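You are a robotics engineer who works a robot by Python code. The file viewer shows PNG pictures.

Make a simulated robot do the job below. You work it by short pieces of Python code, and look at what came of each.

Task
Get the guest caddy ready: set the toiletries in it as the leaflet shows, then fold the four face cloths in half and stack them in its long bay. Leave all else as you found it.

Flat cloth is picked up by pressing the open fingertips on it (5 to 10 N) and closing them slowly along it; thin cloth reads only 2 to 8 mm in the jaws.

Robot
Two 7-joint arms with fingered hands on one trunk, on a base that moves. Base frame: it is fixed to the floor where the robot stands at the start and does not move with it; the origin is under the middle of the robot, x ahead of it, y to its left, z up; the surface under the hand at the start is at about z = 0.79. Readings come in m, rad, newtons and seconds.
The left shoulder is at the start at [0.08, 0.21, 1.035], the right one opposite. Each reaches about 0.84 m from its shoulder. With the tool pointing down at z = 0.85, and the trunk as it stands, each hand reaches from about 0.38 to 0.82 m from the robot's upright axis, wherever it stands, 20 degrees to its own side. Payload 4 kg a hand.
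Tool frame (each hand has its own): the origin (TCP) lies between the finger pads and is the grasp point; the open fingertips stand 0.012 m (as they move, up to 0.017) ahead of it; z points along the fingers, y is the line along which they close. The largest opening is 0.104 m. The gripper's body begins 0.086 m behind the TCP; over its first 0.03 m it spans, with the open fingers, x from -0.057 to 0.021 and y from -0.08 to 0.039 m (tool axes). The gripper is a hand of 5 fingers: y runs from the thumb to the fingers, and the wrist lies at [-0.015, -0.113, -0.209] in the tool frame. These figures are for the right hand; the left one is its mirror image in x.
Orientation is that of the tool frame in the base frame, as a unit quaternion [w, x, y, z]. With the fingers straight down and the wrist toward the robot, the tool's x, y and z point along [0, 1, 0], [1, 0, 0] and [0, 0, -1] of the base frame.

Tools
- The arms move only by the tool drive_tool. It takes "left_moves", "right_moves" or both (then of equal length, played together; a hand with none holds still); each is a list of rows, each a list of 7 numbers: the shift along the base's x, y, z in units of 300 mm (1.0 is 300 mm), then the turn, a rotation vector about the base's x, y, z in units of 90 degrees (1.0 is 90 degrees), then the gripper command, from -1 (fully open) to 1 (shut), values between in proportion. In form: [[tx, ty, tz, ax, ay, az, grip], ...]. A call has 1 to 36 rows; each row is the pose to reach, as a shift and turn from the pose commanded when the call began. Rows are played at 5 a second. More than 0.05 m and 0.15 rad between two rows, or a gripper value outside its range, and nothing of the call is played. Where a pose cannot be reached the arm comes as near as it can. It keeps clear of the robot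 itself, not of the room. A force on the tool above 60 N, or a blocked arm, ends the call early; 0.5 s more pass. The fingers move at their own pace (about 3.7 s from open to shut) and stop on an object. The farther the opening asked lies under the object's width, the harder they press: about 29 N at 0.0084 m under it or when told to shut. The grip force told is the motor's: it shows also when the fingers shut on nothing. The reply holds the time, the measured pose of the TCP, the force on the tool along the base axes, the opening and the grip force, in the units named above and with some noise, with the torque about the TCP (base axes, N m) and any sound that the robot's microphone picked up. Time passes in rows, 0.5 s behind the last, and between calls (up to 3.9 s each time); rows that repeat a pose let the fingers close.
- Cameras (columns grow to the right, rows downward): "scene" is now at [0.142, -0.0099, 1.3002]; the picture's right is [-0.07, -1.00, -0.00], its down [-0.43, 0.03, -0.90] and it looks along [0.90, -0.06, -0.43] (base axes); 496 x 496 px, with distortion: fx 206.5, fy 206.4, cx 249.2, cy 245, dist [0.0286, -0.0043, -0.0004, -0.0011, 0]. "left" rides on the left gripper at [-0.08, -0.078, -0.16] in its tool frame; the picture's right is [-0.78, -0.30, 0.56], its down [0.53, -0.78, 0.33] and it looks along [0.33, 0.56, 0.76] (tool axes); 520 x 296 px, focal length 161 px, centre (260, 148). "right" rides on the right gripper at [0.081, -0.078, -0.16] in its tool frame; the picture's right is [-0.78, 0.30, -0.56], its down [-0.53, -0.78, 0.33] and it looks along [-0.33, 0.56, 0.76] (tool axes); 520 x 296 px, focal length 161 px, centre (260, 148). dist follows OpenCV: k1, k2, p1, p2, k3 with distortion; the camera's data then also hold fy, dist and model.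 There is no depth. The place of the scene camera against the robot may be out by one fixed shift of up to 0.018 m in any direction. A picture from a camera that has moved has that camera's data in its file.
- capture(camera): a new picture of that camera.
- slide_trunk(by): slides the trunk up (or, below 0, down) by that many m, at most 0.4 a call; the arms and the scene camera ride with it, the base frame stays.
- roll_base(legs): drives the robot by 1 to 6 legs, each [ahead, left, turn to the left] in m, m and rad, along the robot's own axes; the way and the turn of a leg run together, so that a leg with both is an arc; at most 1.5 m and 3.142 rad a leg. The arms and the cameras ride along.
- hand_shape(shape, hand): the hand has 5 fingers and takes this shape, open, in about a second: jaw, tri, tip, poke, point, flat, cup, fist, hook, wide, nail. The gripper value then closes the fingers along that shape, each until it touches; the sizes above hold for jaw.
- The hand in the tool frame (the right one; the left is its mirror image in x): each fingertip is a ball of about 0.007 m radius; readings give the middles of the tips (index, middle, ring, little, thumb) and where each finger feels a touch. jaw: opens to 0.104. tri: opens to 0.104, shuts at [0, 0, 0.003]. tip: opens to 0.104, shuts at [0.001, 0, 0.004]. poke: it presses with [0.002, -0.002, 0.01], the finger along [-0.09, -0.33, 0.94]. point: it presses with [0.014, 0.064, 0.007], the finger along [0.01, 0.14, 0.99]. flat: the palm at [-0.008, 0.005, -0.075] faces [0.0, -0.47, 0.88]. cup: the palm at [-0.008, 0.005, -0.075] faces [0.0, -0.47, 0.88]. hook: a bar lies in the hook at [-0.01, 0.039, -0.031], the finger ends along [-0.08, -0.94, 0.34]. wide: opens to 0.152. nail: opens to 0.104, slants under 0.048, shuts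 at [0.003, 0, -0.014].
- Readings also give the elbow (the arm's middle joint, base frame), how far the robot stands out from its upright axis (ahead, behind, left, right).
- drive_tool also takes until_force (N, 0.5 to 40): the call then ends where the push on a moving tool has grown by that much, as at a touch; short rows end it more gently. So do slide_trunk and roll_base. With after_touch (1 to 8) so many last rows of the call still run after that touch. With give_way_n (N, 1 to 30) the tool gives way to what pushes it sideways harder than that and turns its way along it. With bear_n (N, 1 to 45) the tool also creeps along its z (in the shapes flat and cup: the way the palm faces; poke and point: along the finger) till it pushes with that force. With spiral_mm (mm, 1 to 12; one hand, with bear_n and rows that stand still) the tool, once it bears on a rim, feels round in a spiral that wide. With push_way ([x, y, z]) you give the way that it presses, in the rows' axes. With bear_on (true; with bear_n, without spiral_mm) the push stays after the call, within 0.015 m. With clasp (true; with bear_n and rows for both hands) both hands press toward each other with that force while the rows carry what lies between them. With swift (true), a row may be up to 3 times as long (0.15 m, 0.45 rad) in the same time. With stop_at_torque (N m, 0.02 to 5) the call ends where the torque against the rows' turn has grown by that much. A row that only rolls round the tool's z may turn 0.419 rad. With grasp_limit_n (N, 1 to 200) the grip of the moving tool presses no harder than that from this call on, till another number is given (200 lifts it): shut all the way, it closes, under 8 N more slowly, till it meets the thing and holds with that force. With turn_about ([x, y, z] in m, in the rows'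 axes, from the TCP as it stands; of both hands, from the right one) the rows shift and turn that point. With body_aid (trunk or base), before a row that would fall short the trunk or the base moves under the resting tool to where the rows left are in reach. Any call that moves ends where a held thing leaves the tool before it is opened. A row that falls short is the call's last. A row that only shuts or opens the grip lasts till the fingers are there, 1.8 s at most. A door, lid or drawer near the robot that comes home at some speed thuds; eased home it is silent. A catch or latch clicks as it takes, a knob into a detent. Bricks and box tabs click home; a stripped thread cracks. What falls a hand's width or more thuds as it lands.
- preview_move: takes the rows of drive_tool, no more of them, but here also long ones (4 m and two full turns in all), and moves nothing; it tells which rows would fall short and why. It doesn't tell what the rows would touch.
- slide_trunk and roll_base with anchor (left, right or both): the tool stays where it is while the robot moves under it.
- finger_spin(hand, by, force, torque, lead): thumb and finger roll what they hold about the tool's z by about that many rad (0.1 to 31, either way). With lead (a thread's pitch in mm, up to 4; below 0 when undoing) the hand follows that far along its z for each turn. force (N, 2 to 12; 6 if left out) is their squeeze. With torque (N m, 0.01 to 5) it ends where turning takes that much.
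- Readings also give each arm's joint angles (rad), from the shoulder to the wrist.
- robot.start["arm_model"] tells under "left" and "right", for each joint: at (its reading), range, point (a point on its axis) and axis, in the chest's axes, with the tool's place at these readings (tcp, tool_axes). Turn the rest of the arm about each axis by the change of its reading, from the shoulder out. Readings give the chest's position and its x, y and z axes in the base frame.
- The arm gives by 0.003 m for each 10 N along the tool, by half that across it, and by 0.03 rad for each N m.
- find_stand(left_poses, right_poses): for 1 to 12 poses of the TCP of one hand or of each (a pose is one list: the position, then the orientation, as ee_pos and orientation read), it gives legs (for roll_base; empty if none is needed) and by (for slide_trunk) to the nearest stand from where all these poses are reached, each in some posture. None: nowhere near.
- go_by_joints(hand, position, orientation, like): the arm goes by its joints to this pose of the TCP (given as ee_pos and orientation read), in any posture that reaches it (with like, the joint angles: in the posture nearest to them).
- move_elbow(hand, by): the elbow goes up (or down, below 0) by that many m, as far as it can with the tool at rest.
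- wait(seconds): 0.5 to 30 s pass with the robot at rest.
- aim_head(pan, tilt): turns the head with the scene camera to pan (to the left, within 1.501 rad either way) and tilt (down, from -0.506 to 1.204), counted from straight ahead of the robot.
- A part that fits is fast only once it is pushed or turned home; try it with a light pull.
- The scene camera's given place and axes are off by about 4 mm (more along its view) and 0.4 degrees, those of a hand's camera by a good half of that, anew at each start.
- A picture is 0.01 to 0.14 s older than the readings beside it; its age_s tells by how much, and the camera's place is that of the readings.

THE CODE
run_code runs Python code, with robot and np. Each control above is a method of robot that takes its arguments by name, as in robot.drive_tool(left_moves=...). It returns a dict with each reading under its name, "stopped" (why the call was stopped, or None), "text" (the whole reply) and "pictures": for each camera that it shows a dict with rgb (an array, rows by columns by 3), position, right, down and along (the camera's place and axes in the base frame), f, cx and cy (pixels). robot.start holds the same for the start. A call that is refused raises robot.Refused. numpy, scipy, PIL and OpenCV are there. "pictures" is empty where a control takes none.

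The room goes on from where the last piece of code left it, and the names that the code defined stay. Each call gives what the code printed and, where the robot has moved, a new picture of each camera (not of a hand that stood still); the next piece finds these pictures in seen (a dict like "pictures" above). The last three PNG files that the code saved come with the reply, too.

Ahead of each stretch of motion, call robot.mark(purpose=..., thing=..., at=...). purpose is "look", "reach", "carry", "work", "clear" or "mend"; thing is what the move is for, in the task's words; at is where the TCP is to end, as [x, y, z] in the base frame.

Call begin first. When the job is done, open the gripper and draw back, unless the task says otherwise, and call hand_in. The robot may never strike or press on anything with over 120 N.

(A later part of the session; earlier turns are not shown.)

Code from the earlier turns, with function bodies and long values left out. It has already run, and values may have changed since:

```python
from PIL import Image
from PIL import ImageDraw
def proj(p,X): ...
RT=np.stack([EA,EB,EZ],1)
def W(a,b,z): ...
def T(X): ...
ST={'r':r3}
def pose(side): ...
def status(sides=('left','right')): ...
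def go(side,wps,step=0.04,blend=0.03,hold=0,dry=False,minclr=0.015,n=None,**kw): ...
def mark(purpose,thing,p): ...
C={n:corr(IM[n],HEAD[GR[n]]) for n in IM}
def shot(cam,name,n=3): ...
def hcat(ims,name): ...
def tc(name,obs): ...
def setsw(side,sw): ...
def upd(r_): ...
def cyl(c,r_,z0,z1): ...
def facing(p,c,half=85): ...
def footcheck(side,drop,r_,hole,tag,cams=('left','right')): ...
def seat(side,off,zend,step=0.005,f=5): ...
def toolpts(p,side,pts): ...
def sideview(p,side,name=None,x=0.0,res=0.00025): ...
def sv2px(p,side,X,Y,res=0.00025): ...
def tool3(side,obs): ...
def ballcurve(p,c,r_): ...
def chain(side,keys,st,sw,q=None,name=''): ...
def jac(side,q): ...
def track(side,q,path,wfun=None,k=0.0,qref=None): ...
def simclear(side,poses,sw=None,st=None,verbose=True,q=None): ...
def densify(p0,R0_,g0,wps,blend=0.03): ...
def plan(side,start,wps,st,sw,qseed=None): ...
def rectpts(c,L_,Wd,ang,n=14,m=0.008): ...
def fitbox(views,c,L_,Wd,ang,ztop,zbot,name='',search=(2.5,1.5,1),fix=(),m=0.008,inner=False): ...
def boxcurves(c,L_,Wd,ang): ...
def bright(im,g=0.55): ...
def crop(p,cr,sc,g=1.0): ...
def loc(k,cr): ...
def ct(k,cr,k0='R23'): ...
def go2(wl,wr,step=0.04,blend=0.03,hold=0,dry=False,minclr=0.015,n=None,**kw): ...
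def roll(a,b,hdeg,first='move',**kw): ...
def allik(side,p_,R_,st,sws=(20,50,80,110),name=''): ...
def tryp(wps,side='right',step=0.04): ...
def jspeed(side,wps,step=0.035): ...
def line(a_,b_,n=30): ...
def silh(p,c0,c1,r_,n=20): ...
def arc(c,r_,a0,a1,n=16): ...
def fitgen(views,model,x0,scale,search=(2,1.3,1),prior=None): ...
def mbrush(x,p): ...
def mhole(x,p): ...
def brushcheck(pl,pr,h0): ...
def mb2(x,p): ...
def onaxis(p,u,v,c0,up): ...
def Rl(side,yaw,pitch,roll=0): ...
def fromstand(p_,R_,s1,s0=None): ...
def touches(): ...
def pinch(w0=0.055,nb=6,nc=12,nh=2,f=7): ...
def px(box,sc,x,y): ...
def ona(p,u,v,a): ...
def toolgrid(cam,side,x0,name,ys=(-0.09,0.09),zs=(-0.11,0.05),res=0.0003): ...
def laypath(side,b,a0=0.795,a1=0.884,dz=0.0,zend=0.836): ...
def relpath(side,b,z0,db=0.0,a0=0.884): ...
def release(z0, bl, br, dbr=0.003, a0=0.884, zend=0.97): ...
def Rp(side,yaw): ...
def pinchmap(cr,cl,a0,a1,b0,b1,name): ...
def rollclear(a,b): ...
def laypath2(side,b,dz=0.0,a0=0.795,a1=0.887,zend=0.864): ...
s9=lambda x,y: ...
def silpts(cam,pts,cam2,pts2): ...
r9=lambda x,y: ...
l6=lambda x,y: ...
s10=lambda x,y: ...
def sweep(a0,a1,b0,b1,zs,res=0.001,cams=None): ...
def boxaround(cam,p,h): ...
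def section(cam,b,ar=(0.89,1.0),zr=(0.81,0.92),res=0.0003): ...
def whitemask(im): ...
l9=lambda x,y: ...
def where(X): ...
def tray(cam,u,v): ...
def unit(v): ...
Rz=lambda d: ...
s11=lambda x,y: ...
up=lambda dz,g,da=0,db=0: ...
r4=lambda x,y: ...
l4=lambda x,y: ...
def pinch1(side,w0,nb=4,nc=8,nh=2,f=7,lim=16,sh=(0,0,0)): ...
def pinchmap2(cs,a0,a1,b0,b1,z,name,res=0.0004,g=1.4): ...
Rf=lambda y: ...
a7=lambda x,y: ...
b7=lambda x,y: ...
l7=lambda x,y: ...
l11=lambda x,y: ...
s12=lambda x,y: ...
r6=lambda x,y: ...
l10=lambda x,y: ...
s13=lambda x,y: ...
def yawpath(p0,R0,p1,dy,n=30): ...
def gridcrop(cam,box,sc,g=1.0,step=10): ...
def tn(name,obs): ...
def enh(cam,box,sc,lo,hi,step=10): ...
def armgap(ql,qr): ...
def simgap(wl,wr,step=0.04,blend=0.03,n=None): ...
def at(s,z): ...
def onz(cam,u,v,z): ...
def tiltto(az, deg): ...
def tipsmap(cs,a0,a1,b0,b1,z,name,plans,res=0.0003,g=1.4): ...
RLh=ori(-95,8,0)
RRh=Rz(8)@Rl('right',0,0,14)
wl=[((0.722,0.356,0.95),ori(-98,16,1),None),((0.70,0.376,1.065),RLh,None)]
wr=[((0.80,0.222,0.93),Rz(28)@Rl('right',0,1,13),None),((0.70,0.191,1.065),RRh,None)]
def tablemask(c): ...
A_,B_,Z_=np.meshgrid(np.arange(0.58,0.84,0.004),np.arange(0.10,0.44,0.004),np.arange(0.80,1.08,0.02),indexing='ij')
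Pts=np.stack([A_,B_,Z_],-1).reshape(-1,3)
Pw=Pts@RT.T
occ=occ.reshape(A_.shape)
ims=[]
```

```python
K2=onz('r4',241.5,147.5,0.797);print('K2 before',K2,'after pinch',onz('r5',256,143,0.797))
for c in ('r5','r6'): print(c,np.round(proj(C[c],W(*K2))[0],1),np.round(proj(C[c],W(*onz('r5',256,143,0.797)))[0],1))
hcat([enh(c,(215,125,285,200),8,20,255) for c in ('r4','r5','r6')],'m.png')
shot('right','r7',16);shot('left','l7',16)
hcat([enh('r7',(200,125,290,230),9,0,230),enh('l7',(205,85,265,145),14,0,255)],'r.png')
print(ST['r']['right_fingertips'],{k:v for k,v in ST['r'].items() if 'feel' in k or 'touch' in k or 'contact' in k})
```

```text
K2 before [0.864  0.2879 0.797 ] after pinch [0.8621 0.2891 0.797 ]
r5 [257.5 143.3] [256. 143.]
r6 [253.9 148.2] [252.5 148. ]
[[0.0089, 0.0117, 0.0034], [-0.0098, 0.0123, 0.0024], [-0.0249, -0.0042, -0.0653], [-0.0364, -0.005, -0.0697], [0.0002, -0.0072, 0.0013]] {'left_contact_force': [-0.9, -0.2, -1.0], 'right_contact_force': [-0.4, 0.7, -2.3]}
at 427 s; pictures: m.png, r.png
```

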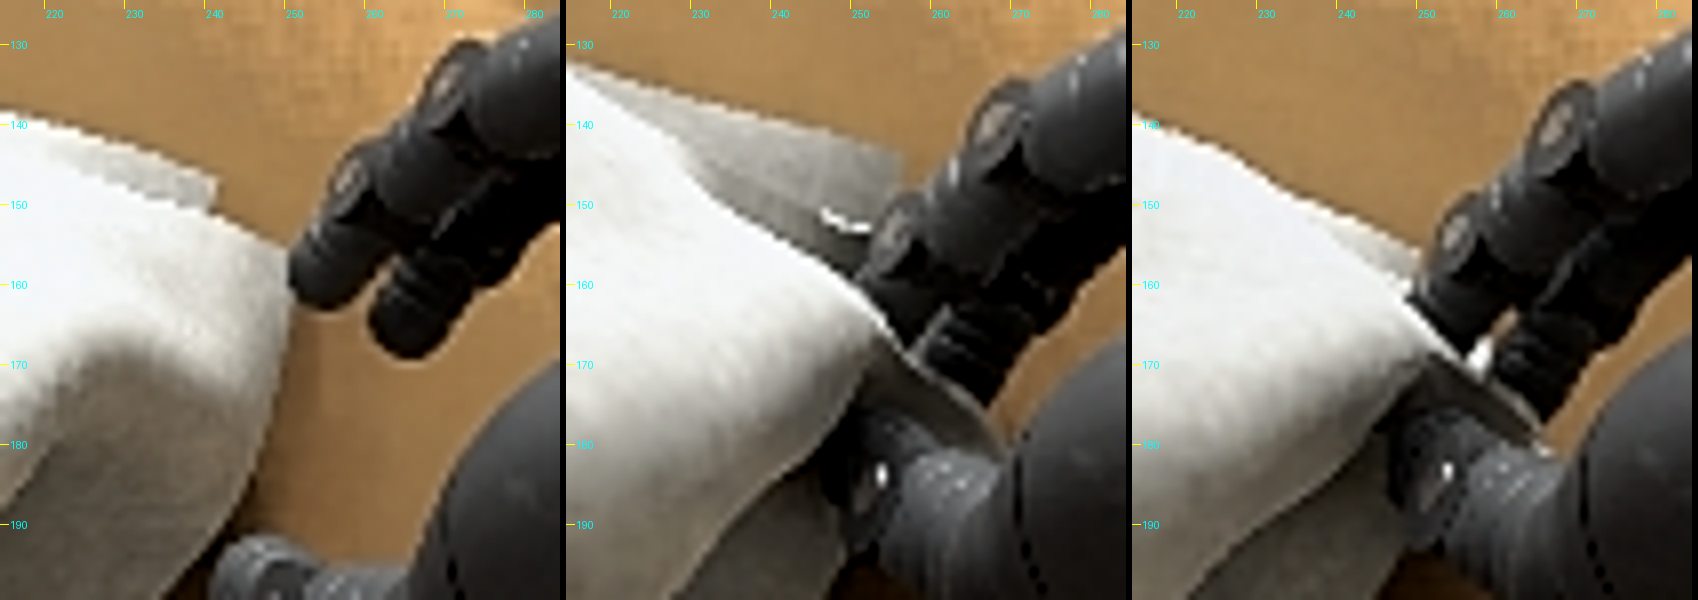

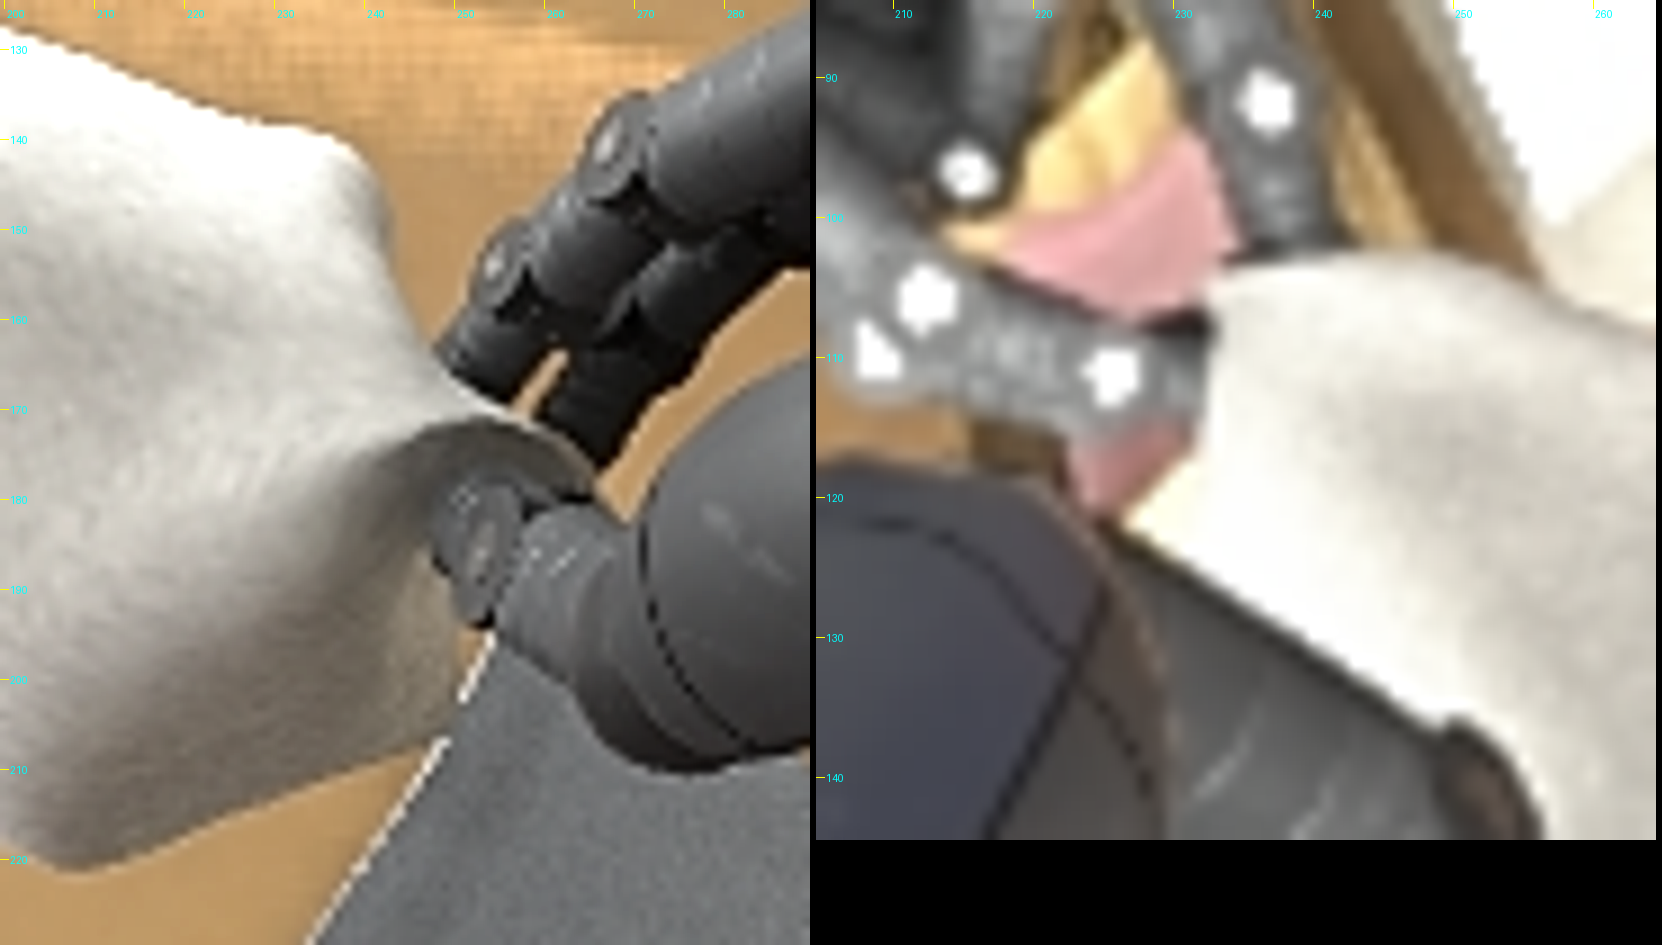

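```python
print('left tips',ST['r']['left_fingertips'])
pr,RR0=pose('right')
mark('mend','white face cloth',pr+(0,-0.014,0))
go('right',[(pr+(0,-0.014,0),None,None)],step=0.004,hold=2,grasp_limit_n=3)
print(ST['r']['right_fingertips']);status(('left',))
shot('scene','s8',4);shot('right','r8',8);shot('left','l8',4)
hcat([gridcrop('r8',(80,60,300,260),4),gridcrop('l8',(200,60,360,260),4,1.6)],'r.png')
hcat([enh(c,(225,140,285,215),10,0,230) for c in ('r7','r8')],'m.png')
```

```text
left tips [[-0.0078, 0.0096, 0.0041], [0.0086, 0.0084, 0.0033], [0.0249, -0.0049, -0.0657], [0.0374, -0.0066, -0.0697], [-0.0017, -0.0065, 0.0022]]
  sim right sw end 99 min clr 0.219 elbow (row 0/6), end clr 0.221, err 0.000 q end [ 0.04  1.54 -1.93  2.15  0.65 -1.41  2.23]
t 429.1 stand [ 0.398  0.111  1.347 -1.319] stopped None
  right [0.7003 0.1795 1.0651] ypr [ 8.1 -0.2 14.2] w 0.0081 ff 3.2 F [ 0.4  1.2 -1.9] sw 99 clr 0.223 elbow q [ 0.02  1.54 -1.94  2.15  0.65 -1.42  2.24]
[[0.0081, 0.0106, 0.0044], [-0.0091, 0.0122, 0.0031], [-0.0248, -0.0059, -0.0619], [-0.0359, -0.0069, -0.0675], [0.001, -0.0098, 0.0023]]
t 429.1 stand [ 0.398  0.111  1.347 -1.319] stopped None
  left [0.7004 0.3728 1.0651] ypr [-95.4   8.4  -0. ] w 0.0044 ff 16.4 F [-0.8 -1.8 -1. ] sw 83 clr 0.452 palm q [ 1.66  1.31 -1.73  1.86  2.07 -1.4  -1.51]
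at 430 s; pictures: scene, right, r.png, m.png
```

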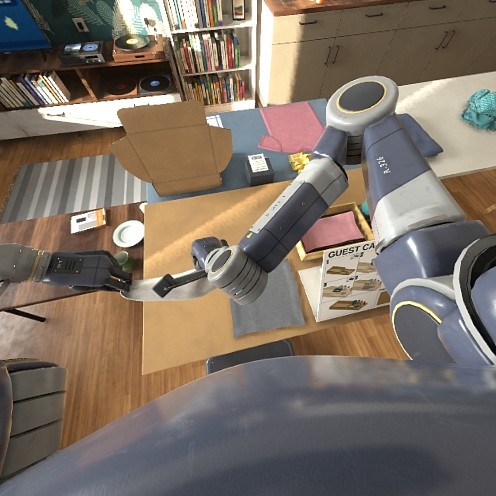

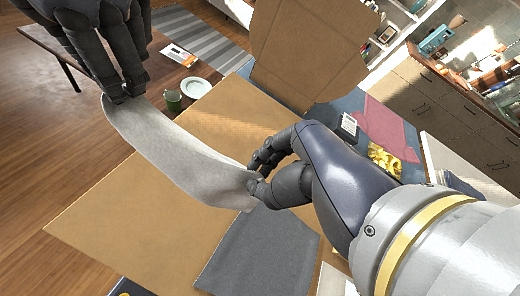

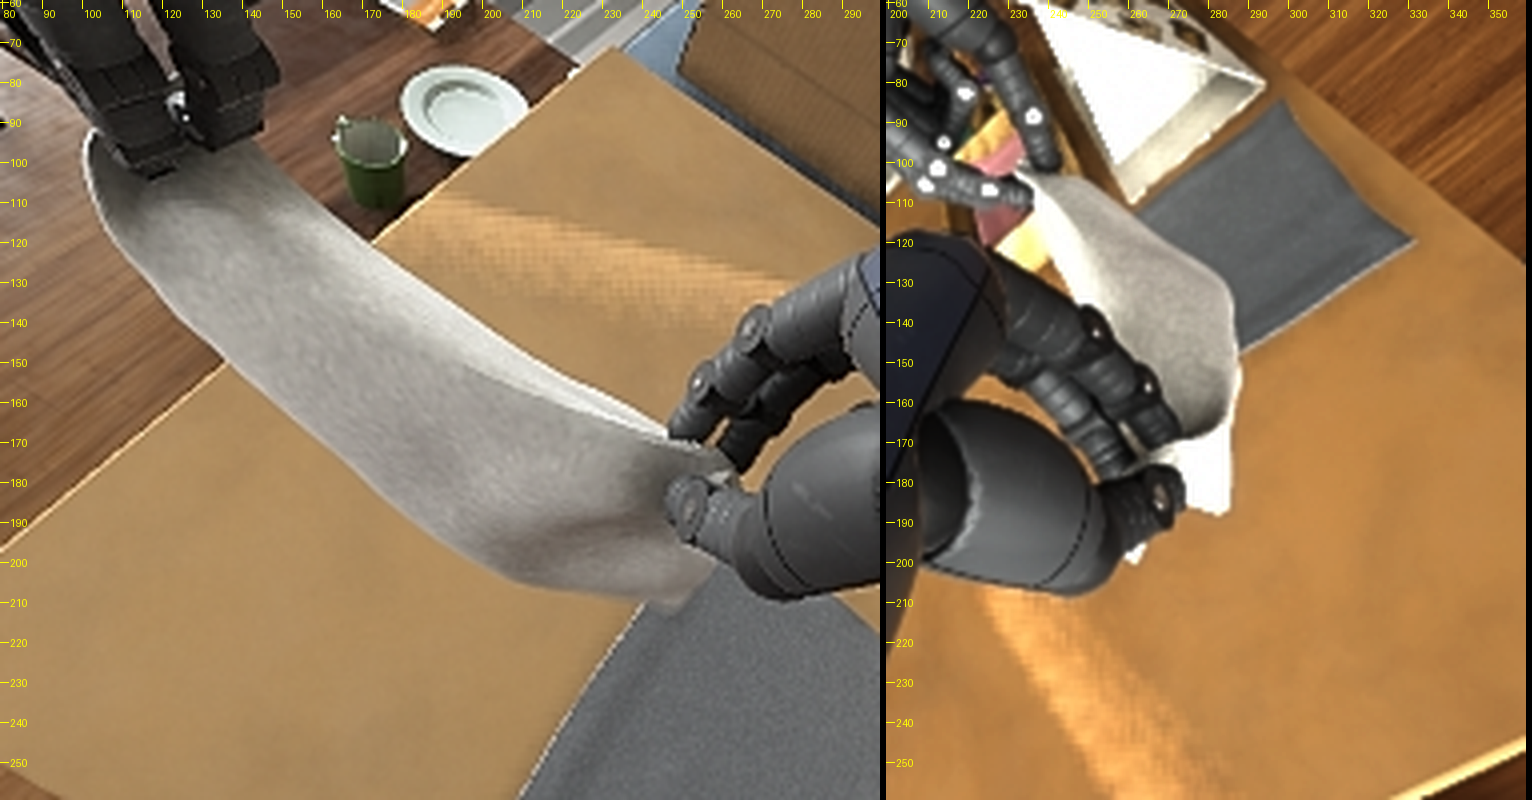

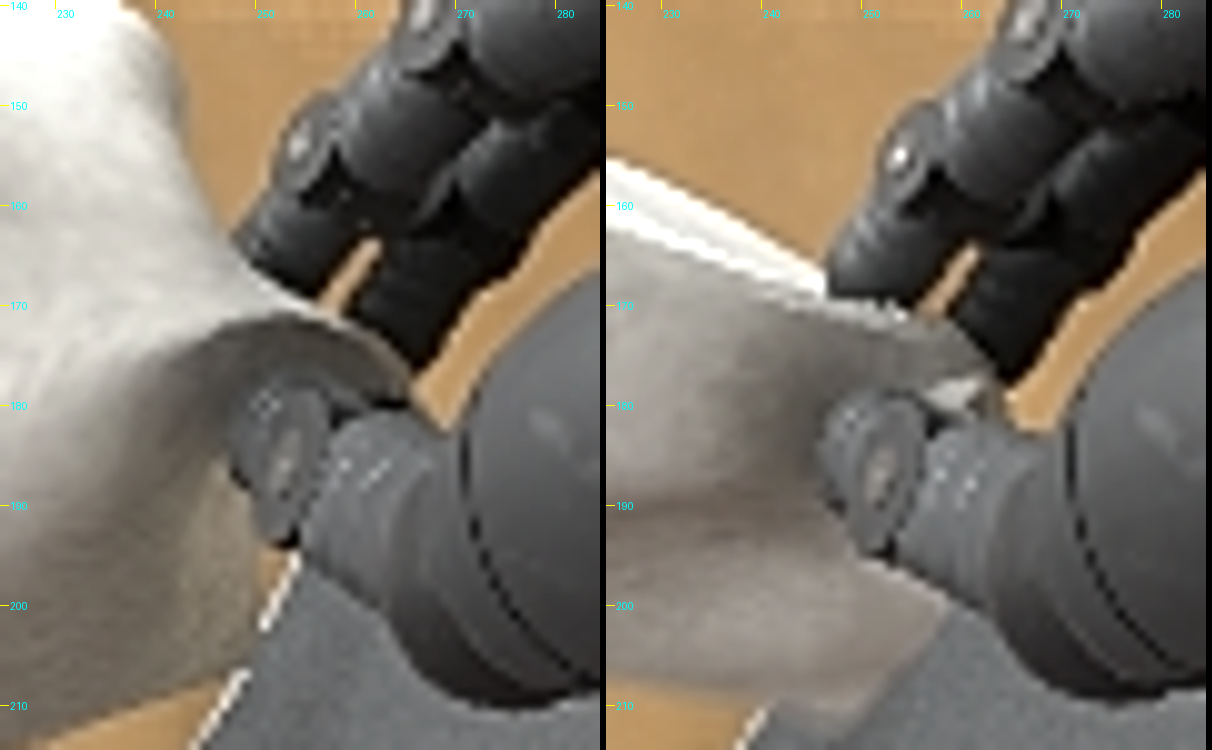

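```python
shot('scene','s8',8);shot('right','r8',24);shot('left','l8',16)
hcat([enh('r8',(238,160,278,200),22,0,200,5),enh('l8',(215,85,255,125),22,0,255,5)],'m.png')
hcat([gridcrop('r8',(80,60,300,260),4),gridcrop('s8',(100,230,260,330),5,1.2)],'r.png')
for x in (0.01,0,-0.01,-0.02):
    p,R=pose('right');print(x,[np.round(proj(C['r8'],W(*(p+R@np.array([x,0,z]))))[0],1) for z in (-0.012,-0.005,0.003,0.012)])
```

```text
0.01 [array([254.1, 171. ]), array([250.8, 172.4]), array([247.3, 173.8]), array([243.6, 175.3])]
0 [array([260.9, 175.3]), array([257.6, 176.5]), array([253.9, 177.8]), array([250.1, 179.2])]
-0.01 [array([267.6, 179.4]), array([264.1, 180.5]), array([260.3, 181.7]), array([256.3, 182.9])]
-0.02 [array([274. , 183.4]), array([270.3, 184.4]), array([266.4, 185.4]), array([262.3, 186.4])]
at 430 s; pictures: m.png, r.png
```

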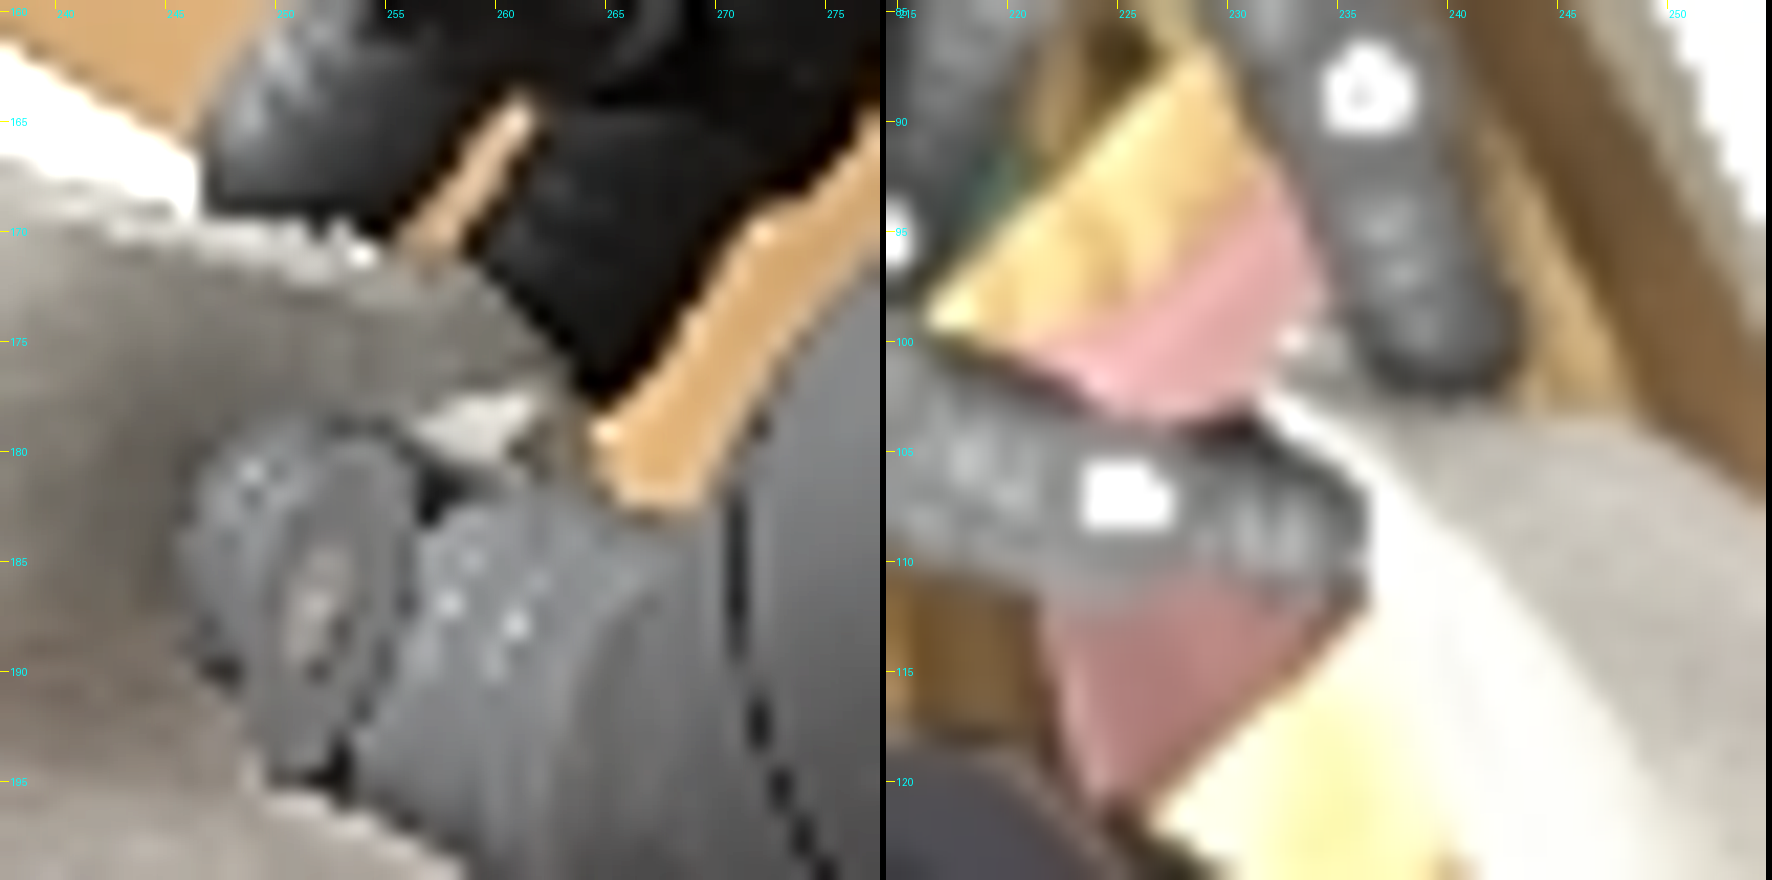

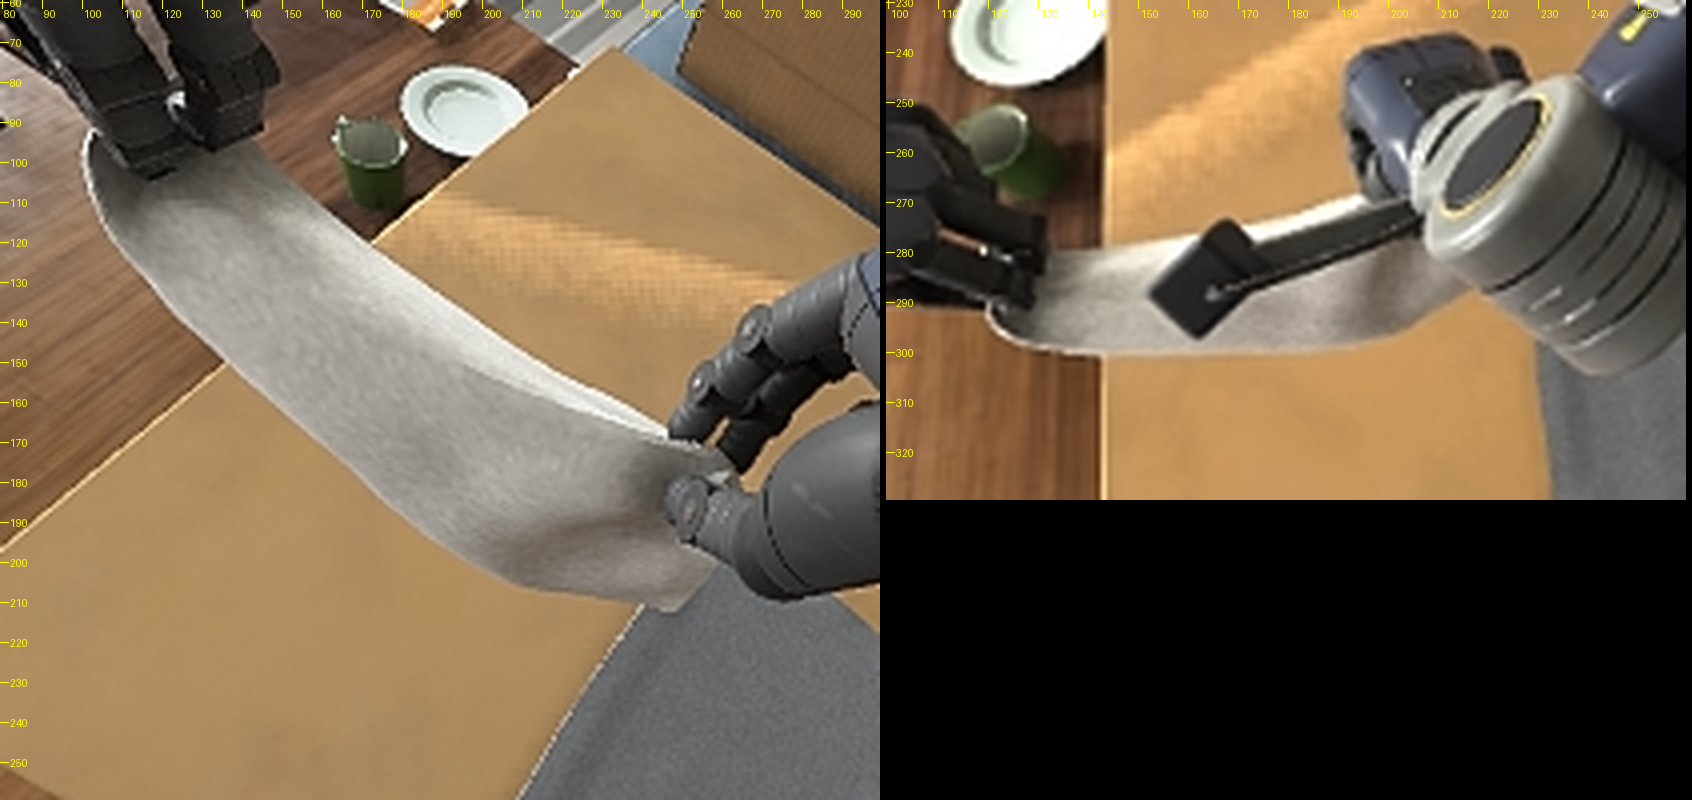

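```python
pr,RR0=pose('right')
mark('mend','white face cloth',pr+(0,-0.006,0))
go('right',[(pr+(0,-0.006,0),None,None)],step=0.003,hold=3,grasp_limit_n=2)
print(ST['r']['right_fingertips']);status(('left',))
shot('scene','s9',4);shot('right','r9',12);shot('left','l9',4)
hcat([gridcrop('r9',(80,60,300,260),4),gridcrop('l9',(200,60,360,260),4,1.6)],'r.png')
hcat([enh(c,(238,160,278,200),20,0,200,5) for c in ('r8','r9')],'m.png')
```

```text
sim right sw end 99 min clr 0.223 elbow (row 0/4), end clr 0.224, err 0.000 q end [ 0.05  1.55 -1.95  2.17  0.64 -1.4   2.24]
t 431.4 stand [ 0.397  0.111  1.347 -1.319] stopped None
  right [0.7004 0.1737 1.065 ] ypr [ 8.1 -0.2 14.2] w 0.0062 ff 1.8 F [ 0.2  1.4 -1.8] sw 99 clr 0.223 elbow q [ 0.04  1.54 -1.95  2.17  0.64 -1.42  2.24]
[[0.0081, 0.0106, 0.0044], [-0.0087, 0.0107, 0.0027], [-0.0246, -0.0061, -0.0598], [-0.0371, -0.0072, -0.0645], [0.0012, -0.0092, 0.0031]]
t 431.4 stand [ 0.397  0.111  1.347 -1.319] stopped None
  left [0.7003 0.3729 1.0651] ypr [-95.4   8.4  -0. ] w 0.0044 ff 15.6 F [-0.8 -1.7 -1.1] sw 83 clr 0.452 palm q [ 1.66  1.31 -1.73  1.86  2.07 -1.4  -1.51]
at 432 s; pictures: scene, right, r.png, m.png
```

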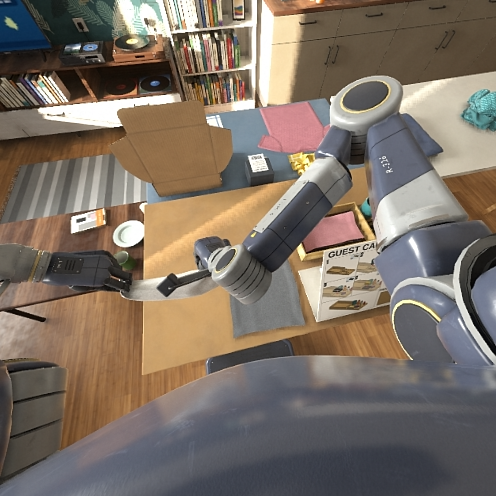

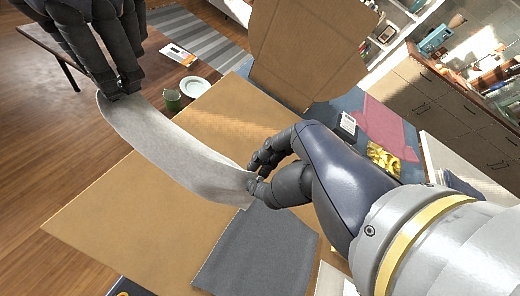

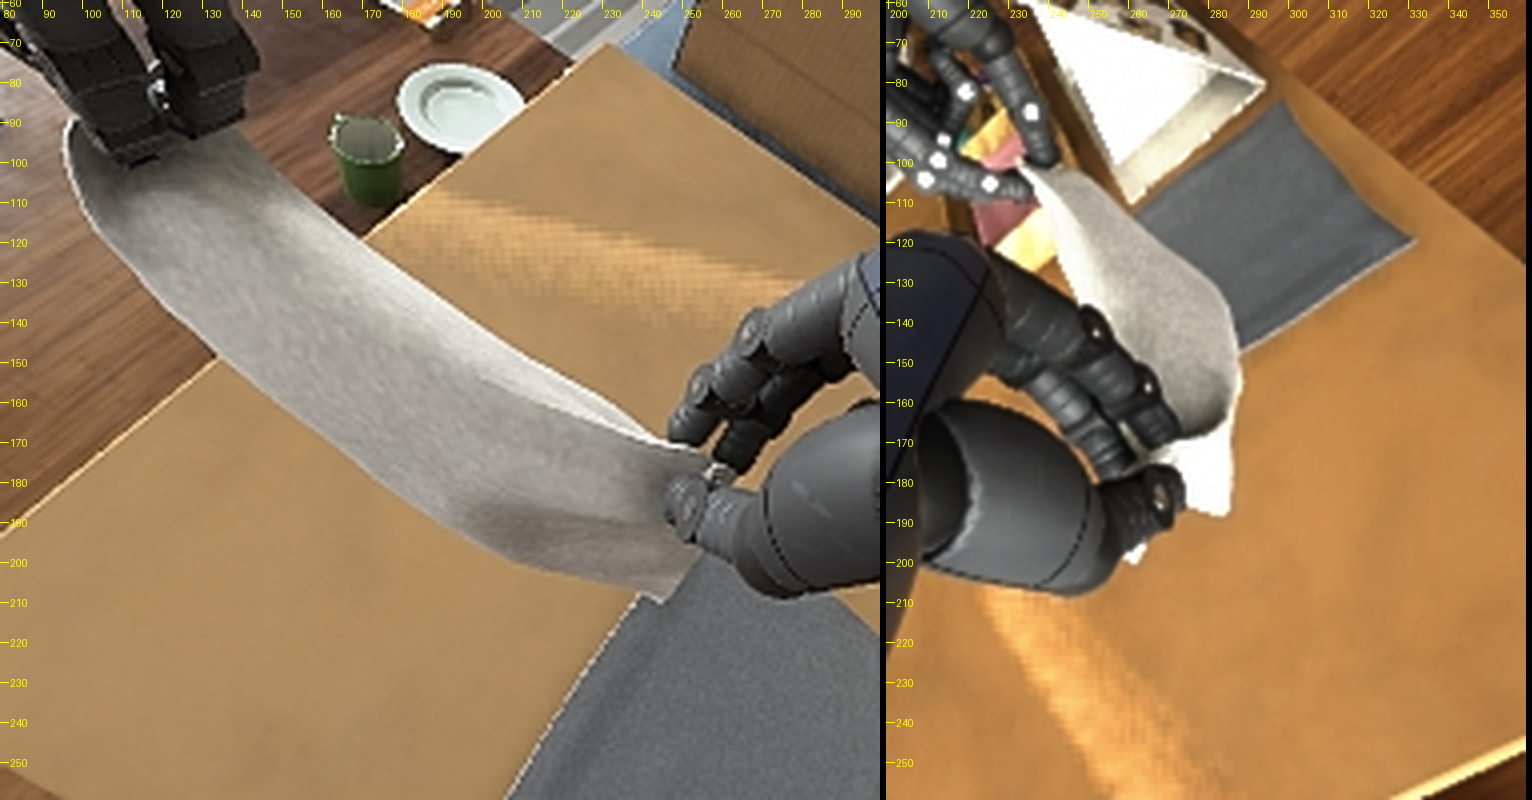

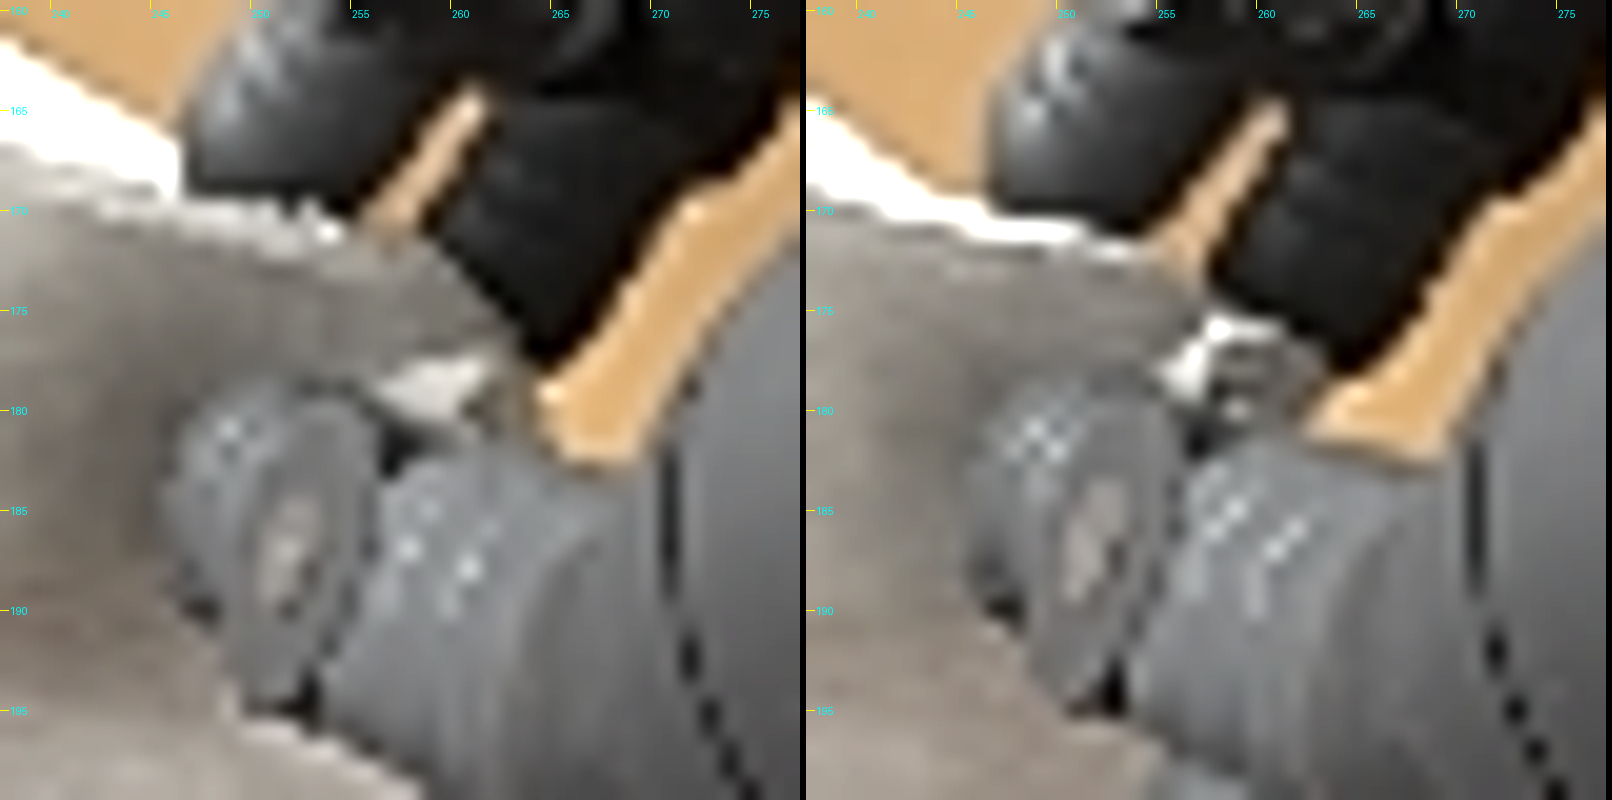

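```python
pr,RR0=pose('right')
mark('mend','white face cloth',pr+(0,-0.004,0))
go('right',[(pr+(0,-0.004,0),None,None)],step=0.002,hold=3,grasp_limit_n=2)
print(ST['r']['right_fingertips']);status(('left',))
shot('scene','s10',4);shot('right','r10',12);shot('left','l10',4)
hcat([gridcrop('r10',(80,60,300,260),4),gridcrop('l10',(200,60,360,260),4,1.6)],'r.png')
hcat([enh(c,(238,160,278,200),20,0,200,5) for c in ('r9','r10')],'m.png')
```

```text
sim right sw end 99 min clr 0.223 elbow (row 0/4), end clr 0.224, err 0.000 q end [ 0.07  1.55 -1.95  2.18  0.64 -1.4   2.24]
t 433.1 stand [ 0.397  0.111  1.347 -1.319] stopped None
  right [0.7003 0.1704 1.0656] ypr [ 8.1 -0.2 14.2] w 0.0065 ff 2.8 F [-0.7  2.3 -2.1] sw 99 clr 0.223 elbow q [ 0.06  1.55 -1.95  2.18  0.64 -1.42  2.24]
[[0.0081, 0.0106, 0.0044], [-0.0087, 0.0107, 0.0027], [-0.0246, -0.0061, -0.0598], [-0.0371, -0.0072, -0.0645], [0.0012, -0.0092, 0.0031]]
t 433.1 stand [ 0.397  0.111  1.347 -1.319] stopped None
  left [0.7003 0.3729 1.065 ] ypr [-95.4   8.4  -0. ] w 0.0044 ff 16.2 F [-0.7 -2.1 -1. ] sw 83 clr 0.452 palm q [ 1.66  1.31 -1.73  1.86  2.07 -1.4  -1.51]
at 434 s; pictures: scene, right, r.png, m.png
```

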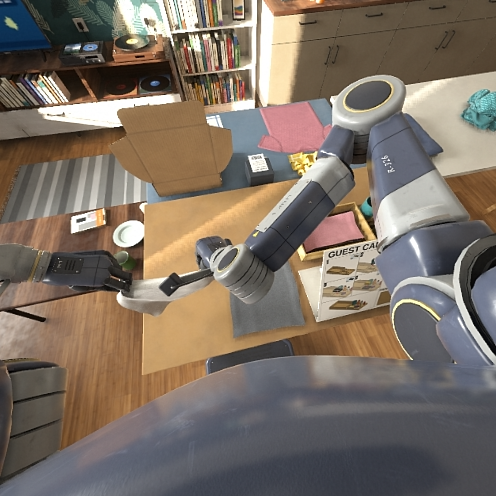

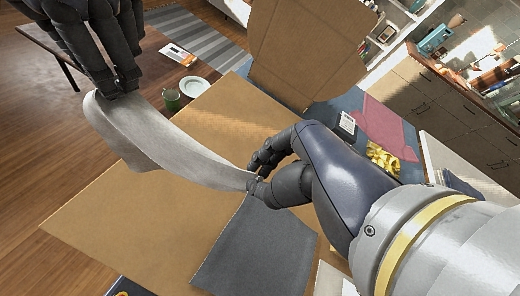

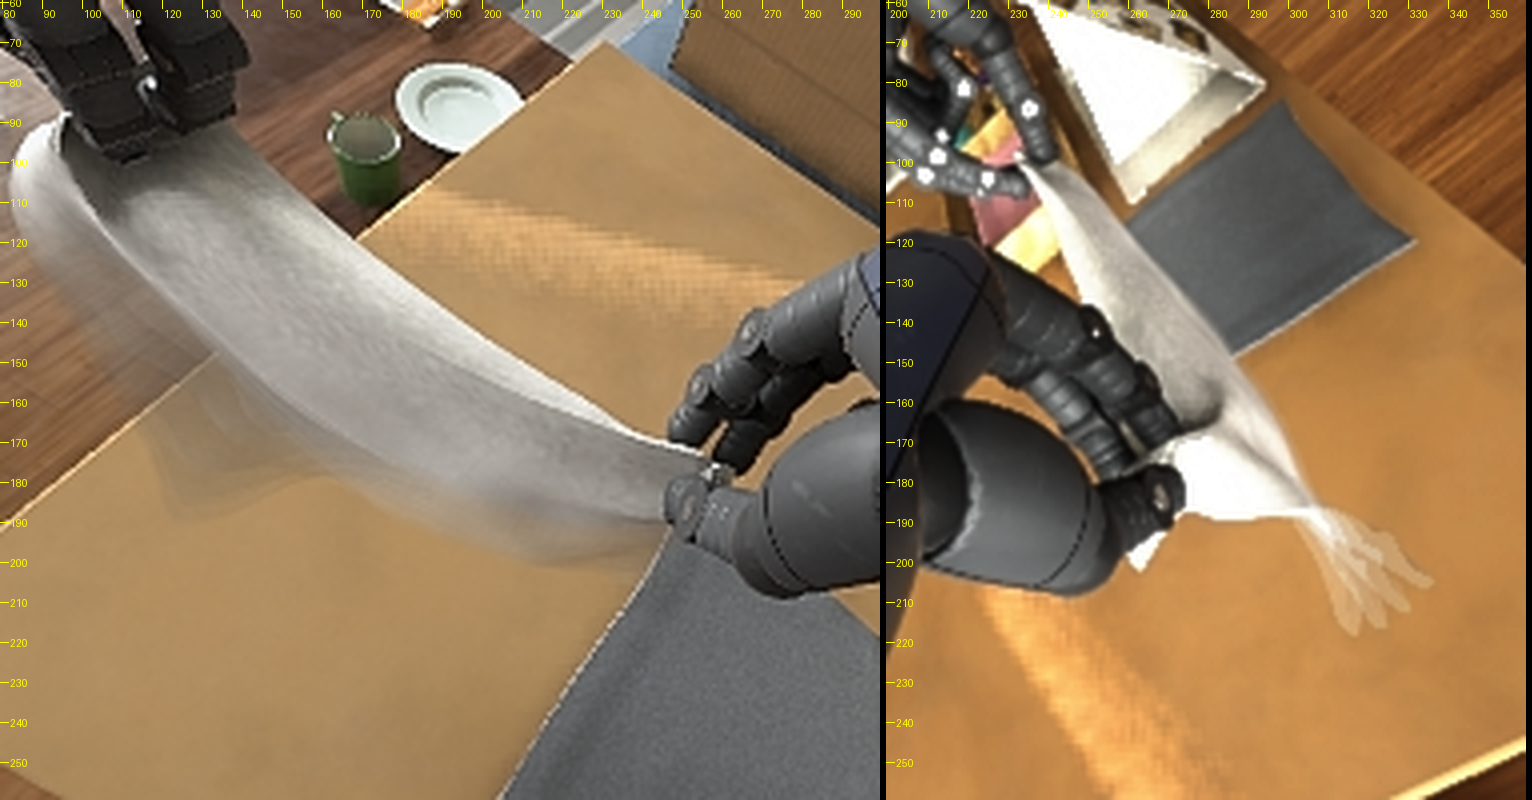

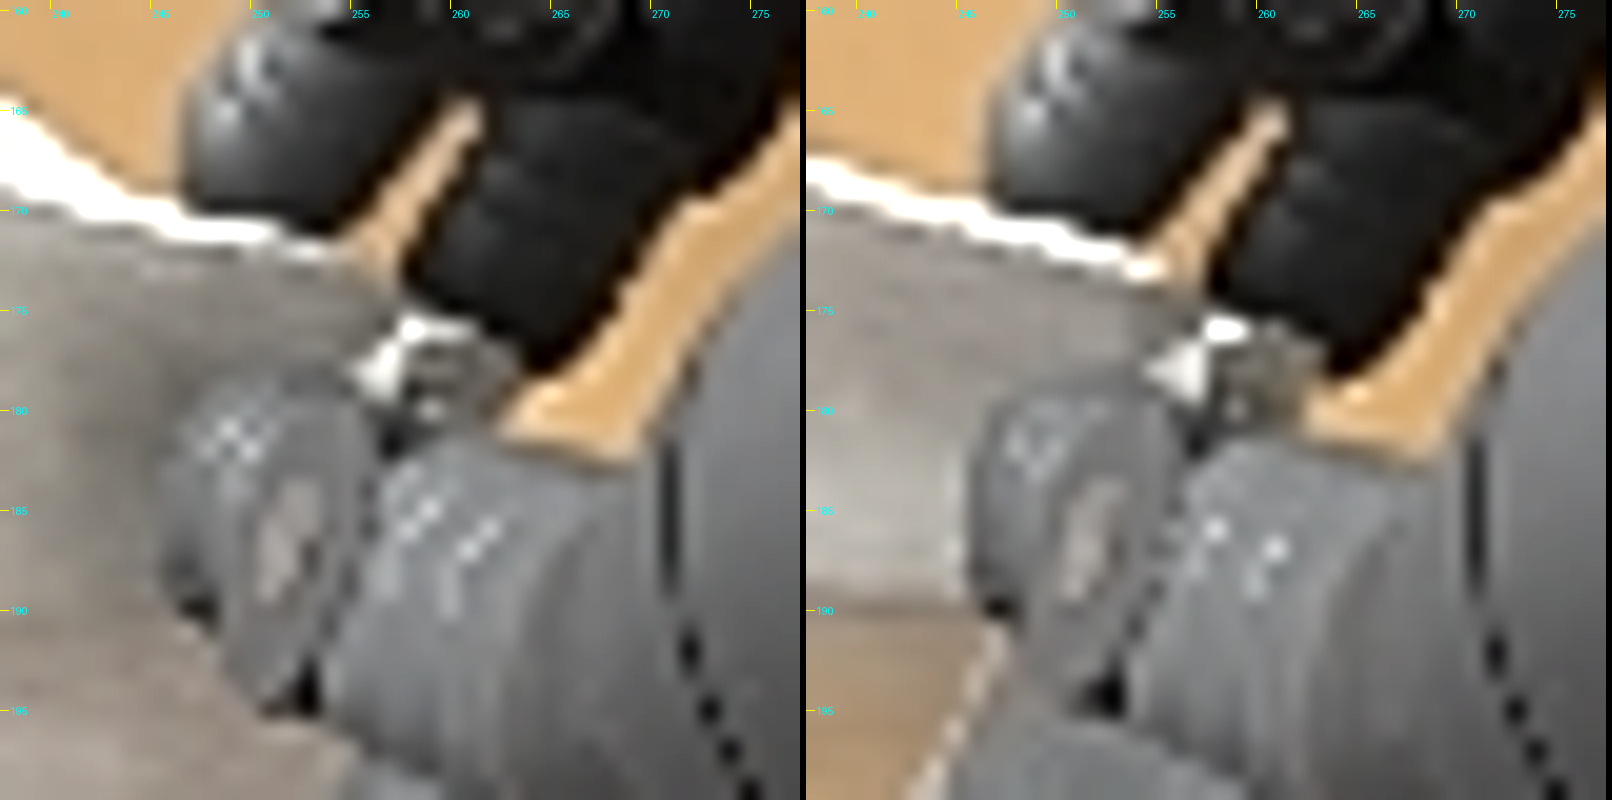

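```python
shot('scene','s11',1);shot('right','r11',1);shot('left','l11',1)
hcat([gridcrop('r11',(60,60,300,260),4),gridcrop('l11',(200,60,380,260),4,1.6)],'r.png')
gridcrop('s11',(90,230,260,340),6,1.2).save('s.png')
status()
```

```text
t 433.1 stand [ 0.397  0.111  1.347 -1.319] stopped None
  left [0.7003 0.3729 1.065 ] ypr [-95.4   8.4  -0. ] w 0.0044 ff 16.2 F [-0.7 -2.1 -1. ] sw 83 clr 0.452 palm q [ 1.66  1.31 -1.73  1.86  2.07 -1.4  -1.51]
  right [0.7003 0.1704 1.0656] ypr [ 8.1 -0.2 14.2] w 0.0065 ff 2.8 F [-0.7  2.3 -2.1] sw 99 clr 0.223 elbow q [ 0.06  1.55 -1.95  2.18  0.64 -1.42  2.24]
at 438 s; pictures: r.png, s.png
```

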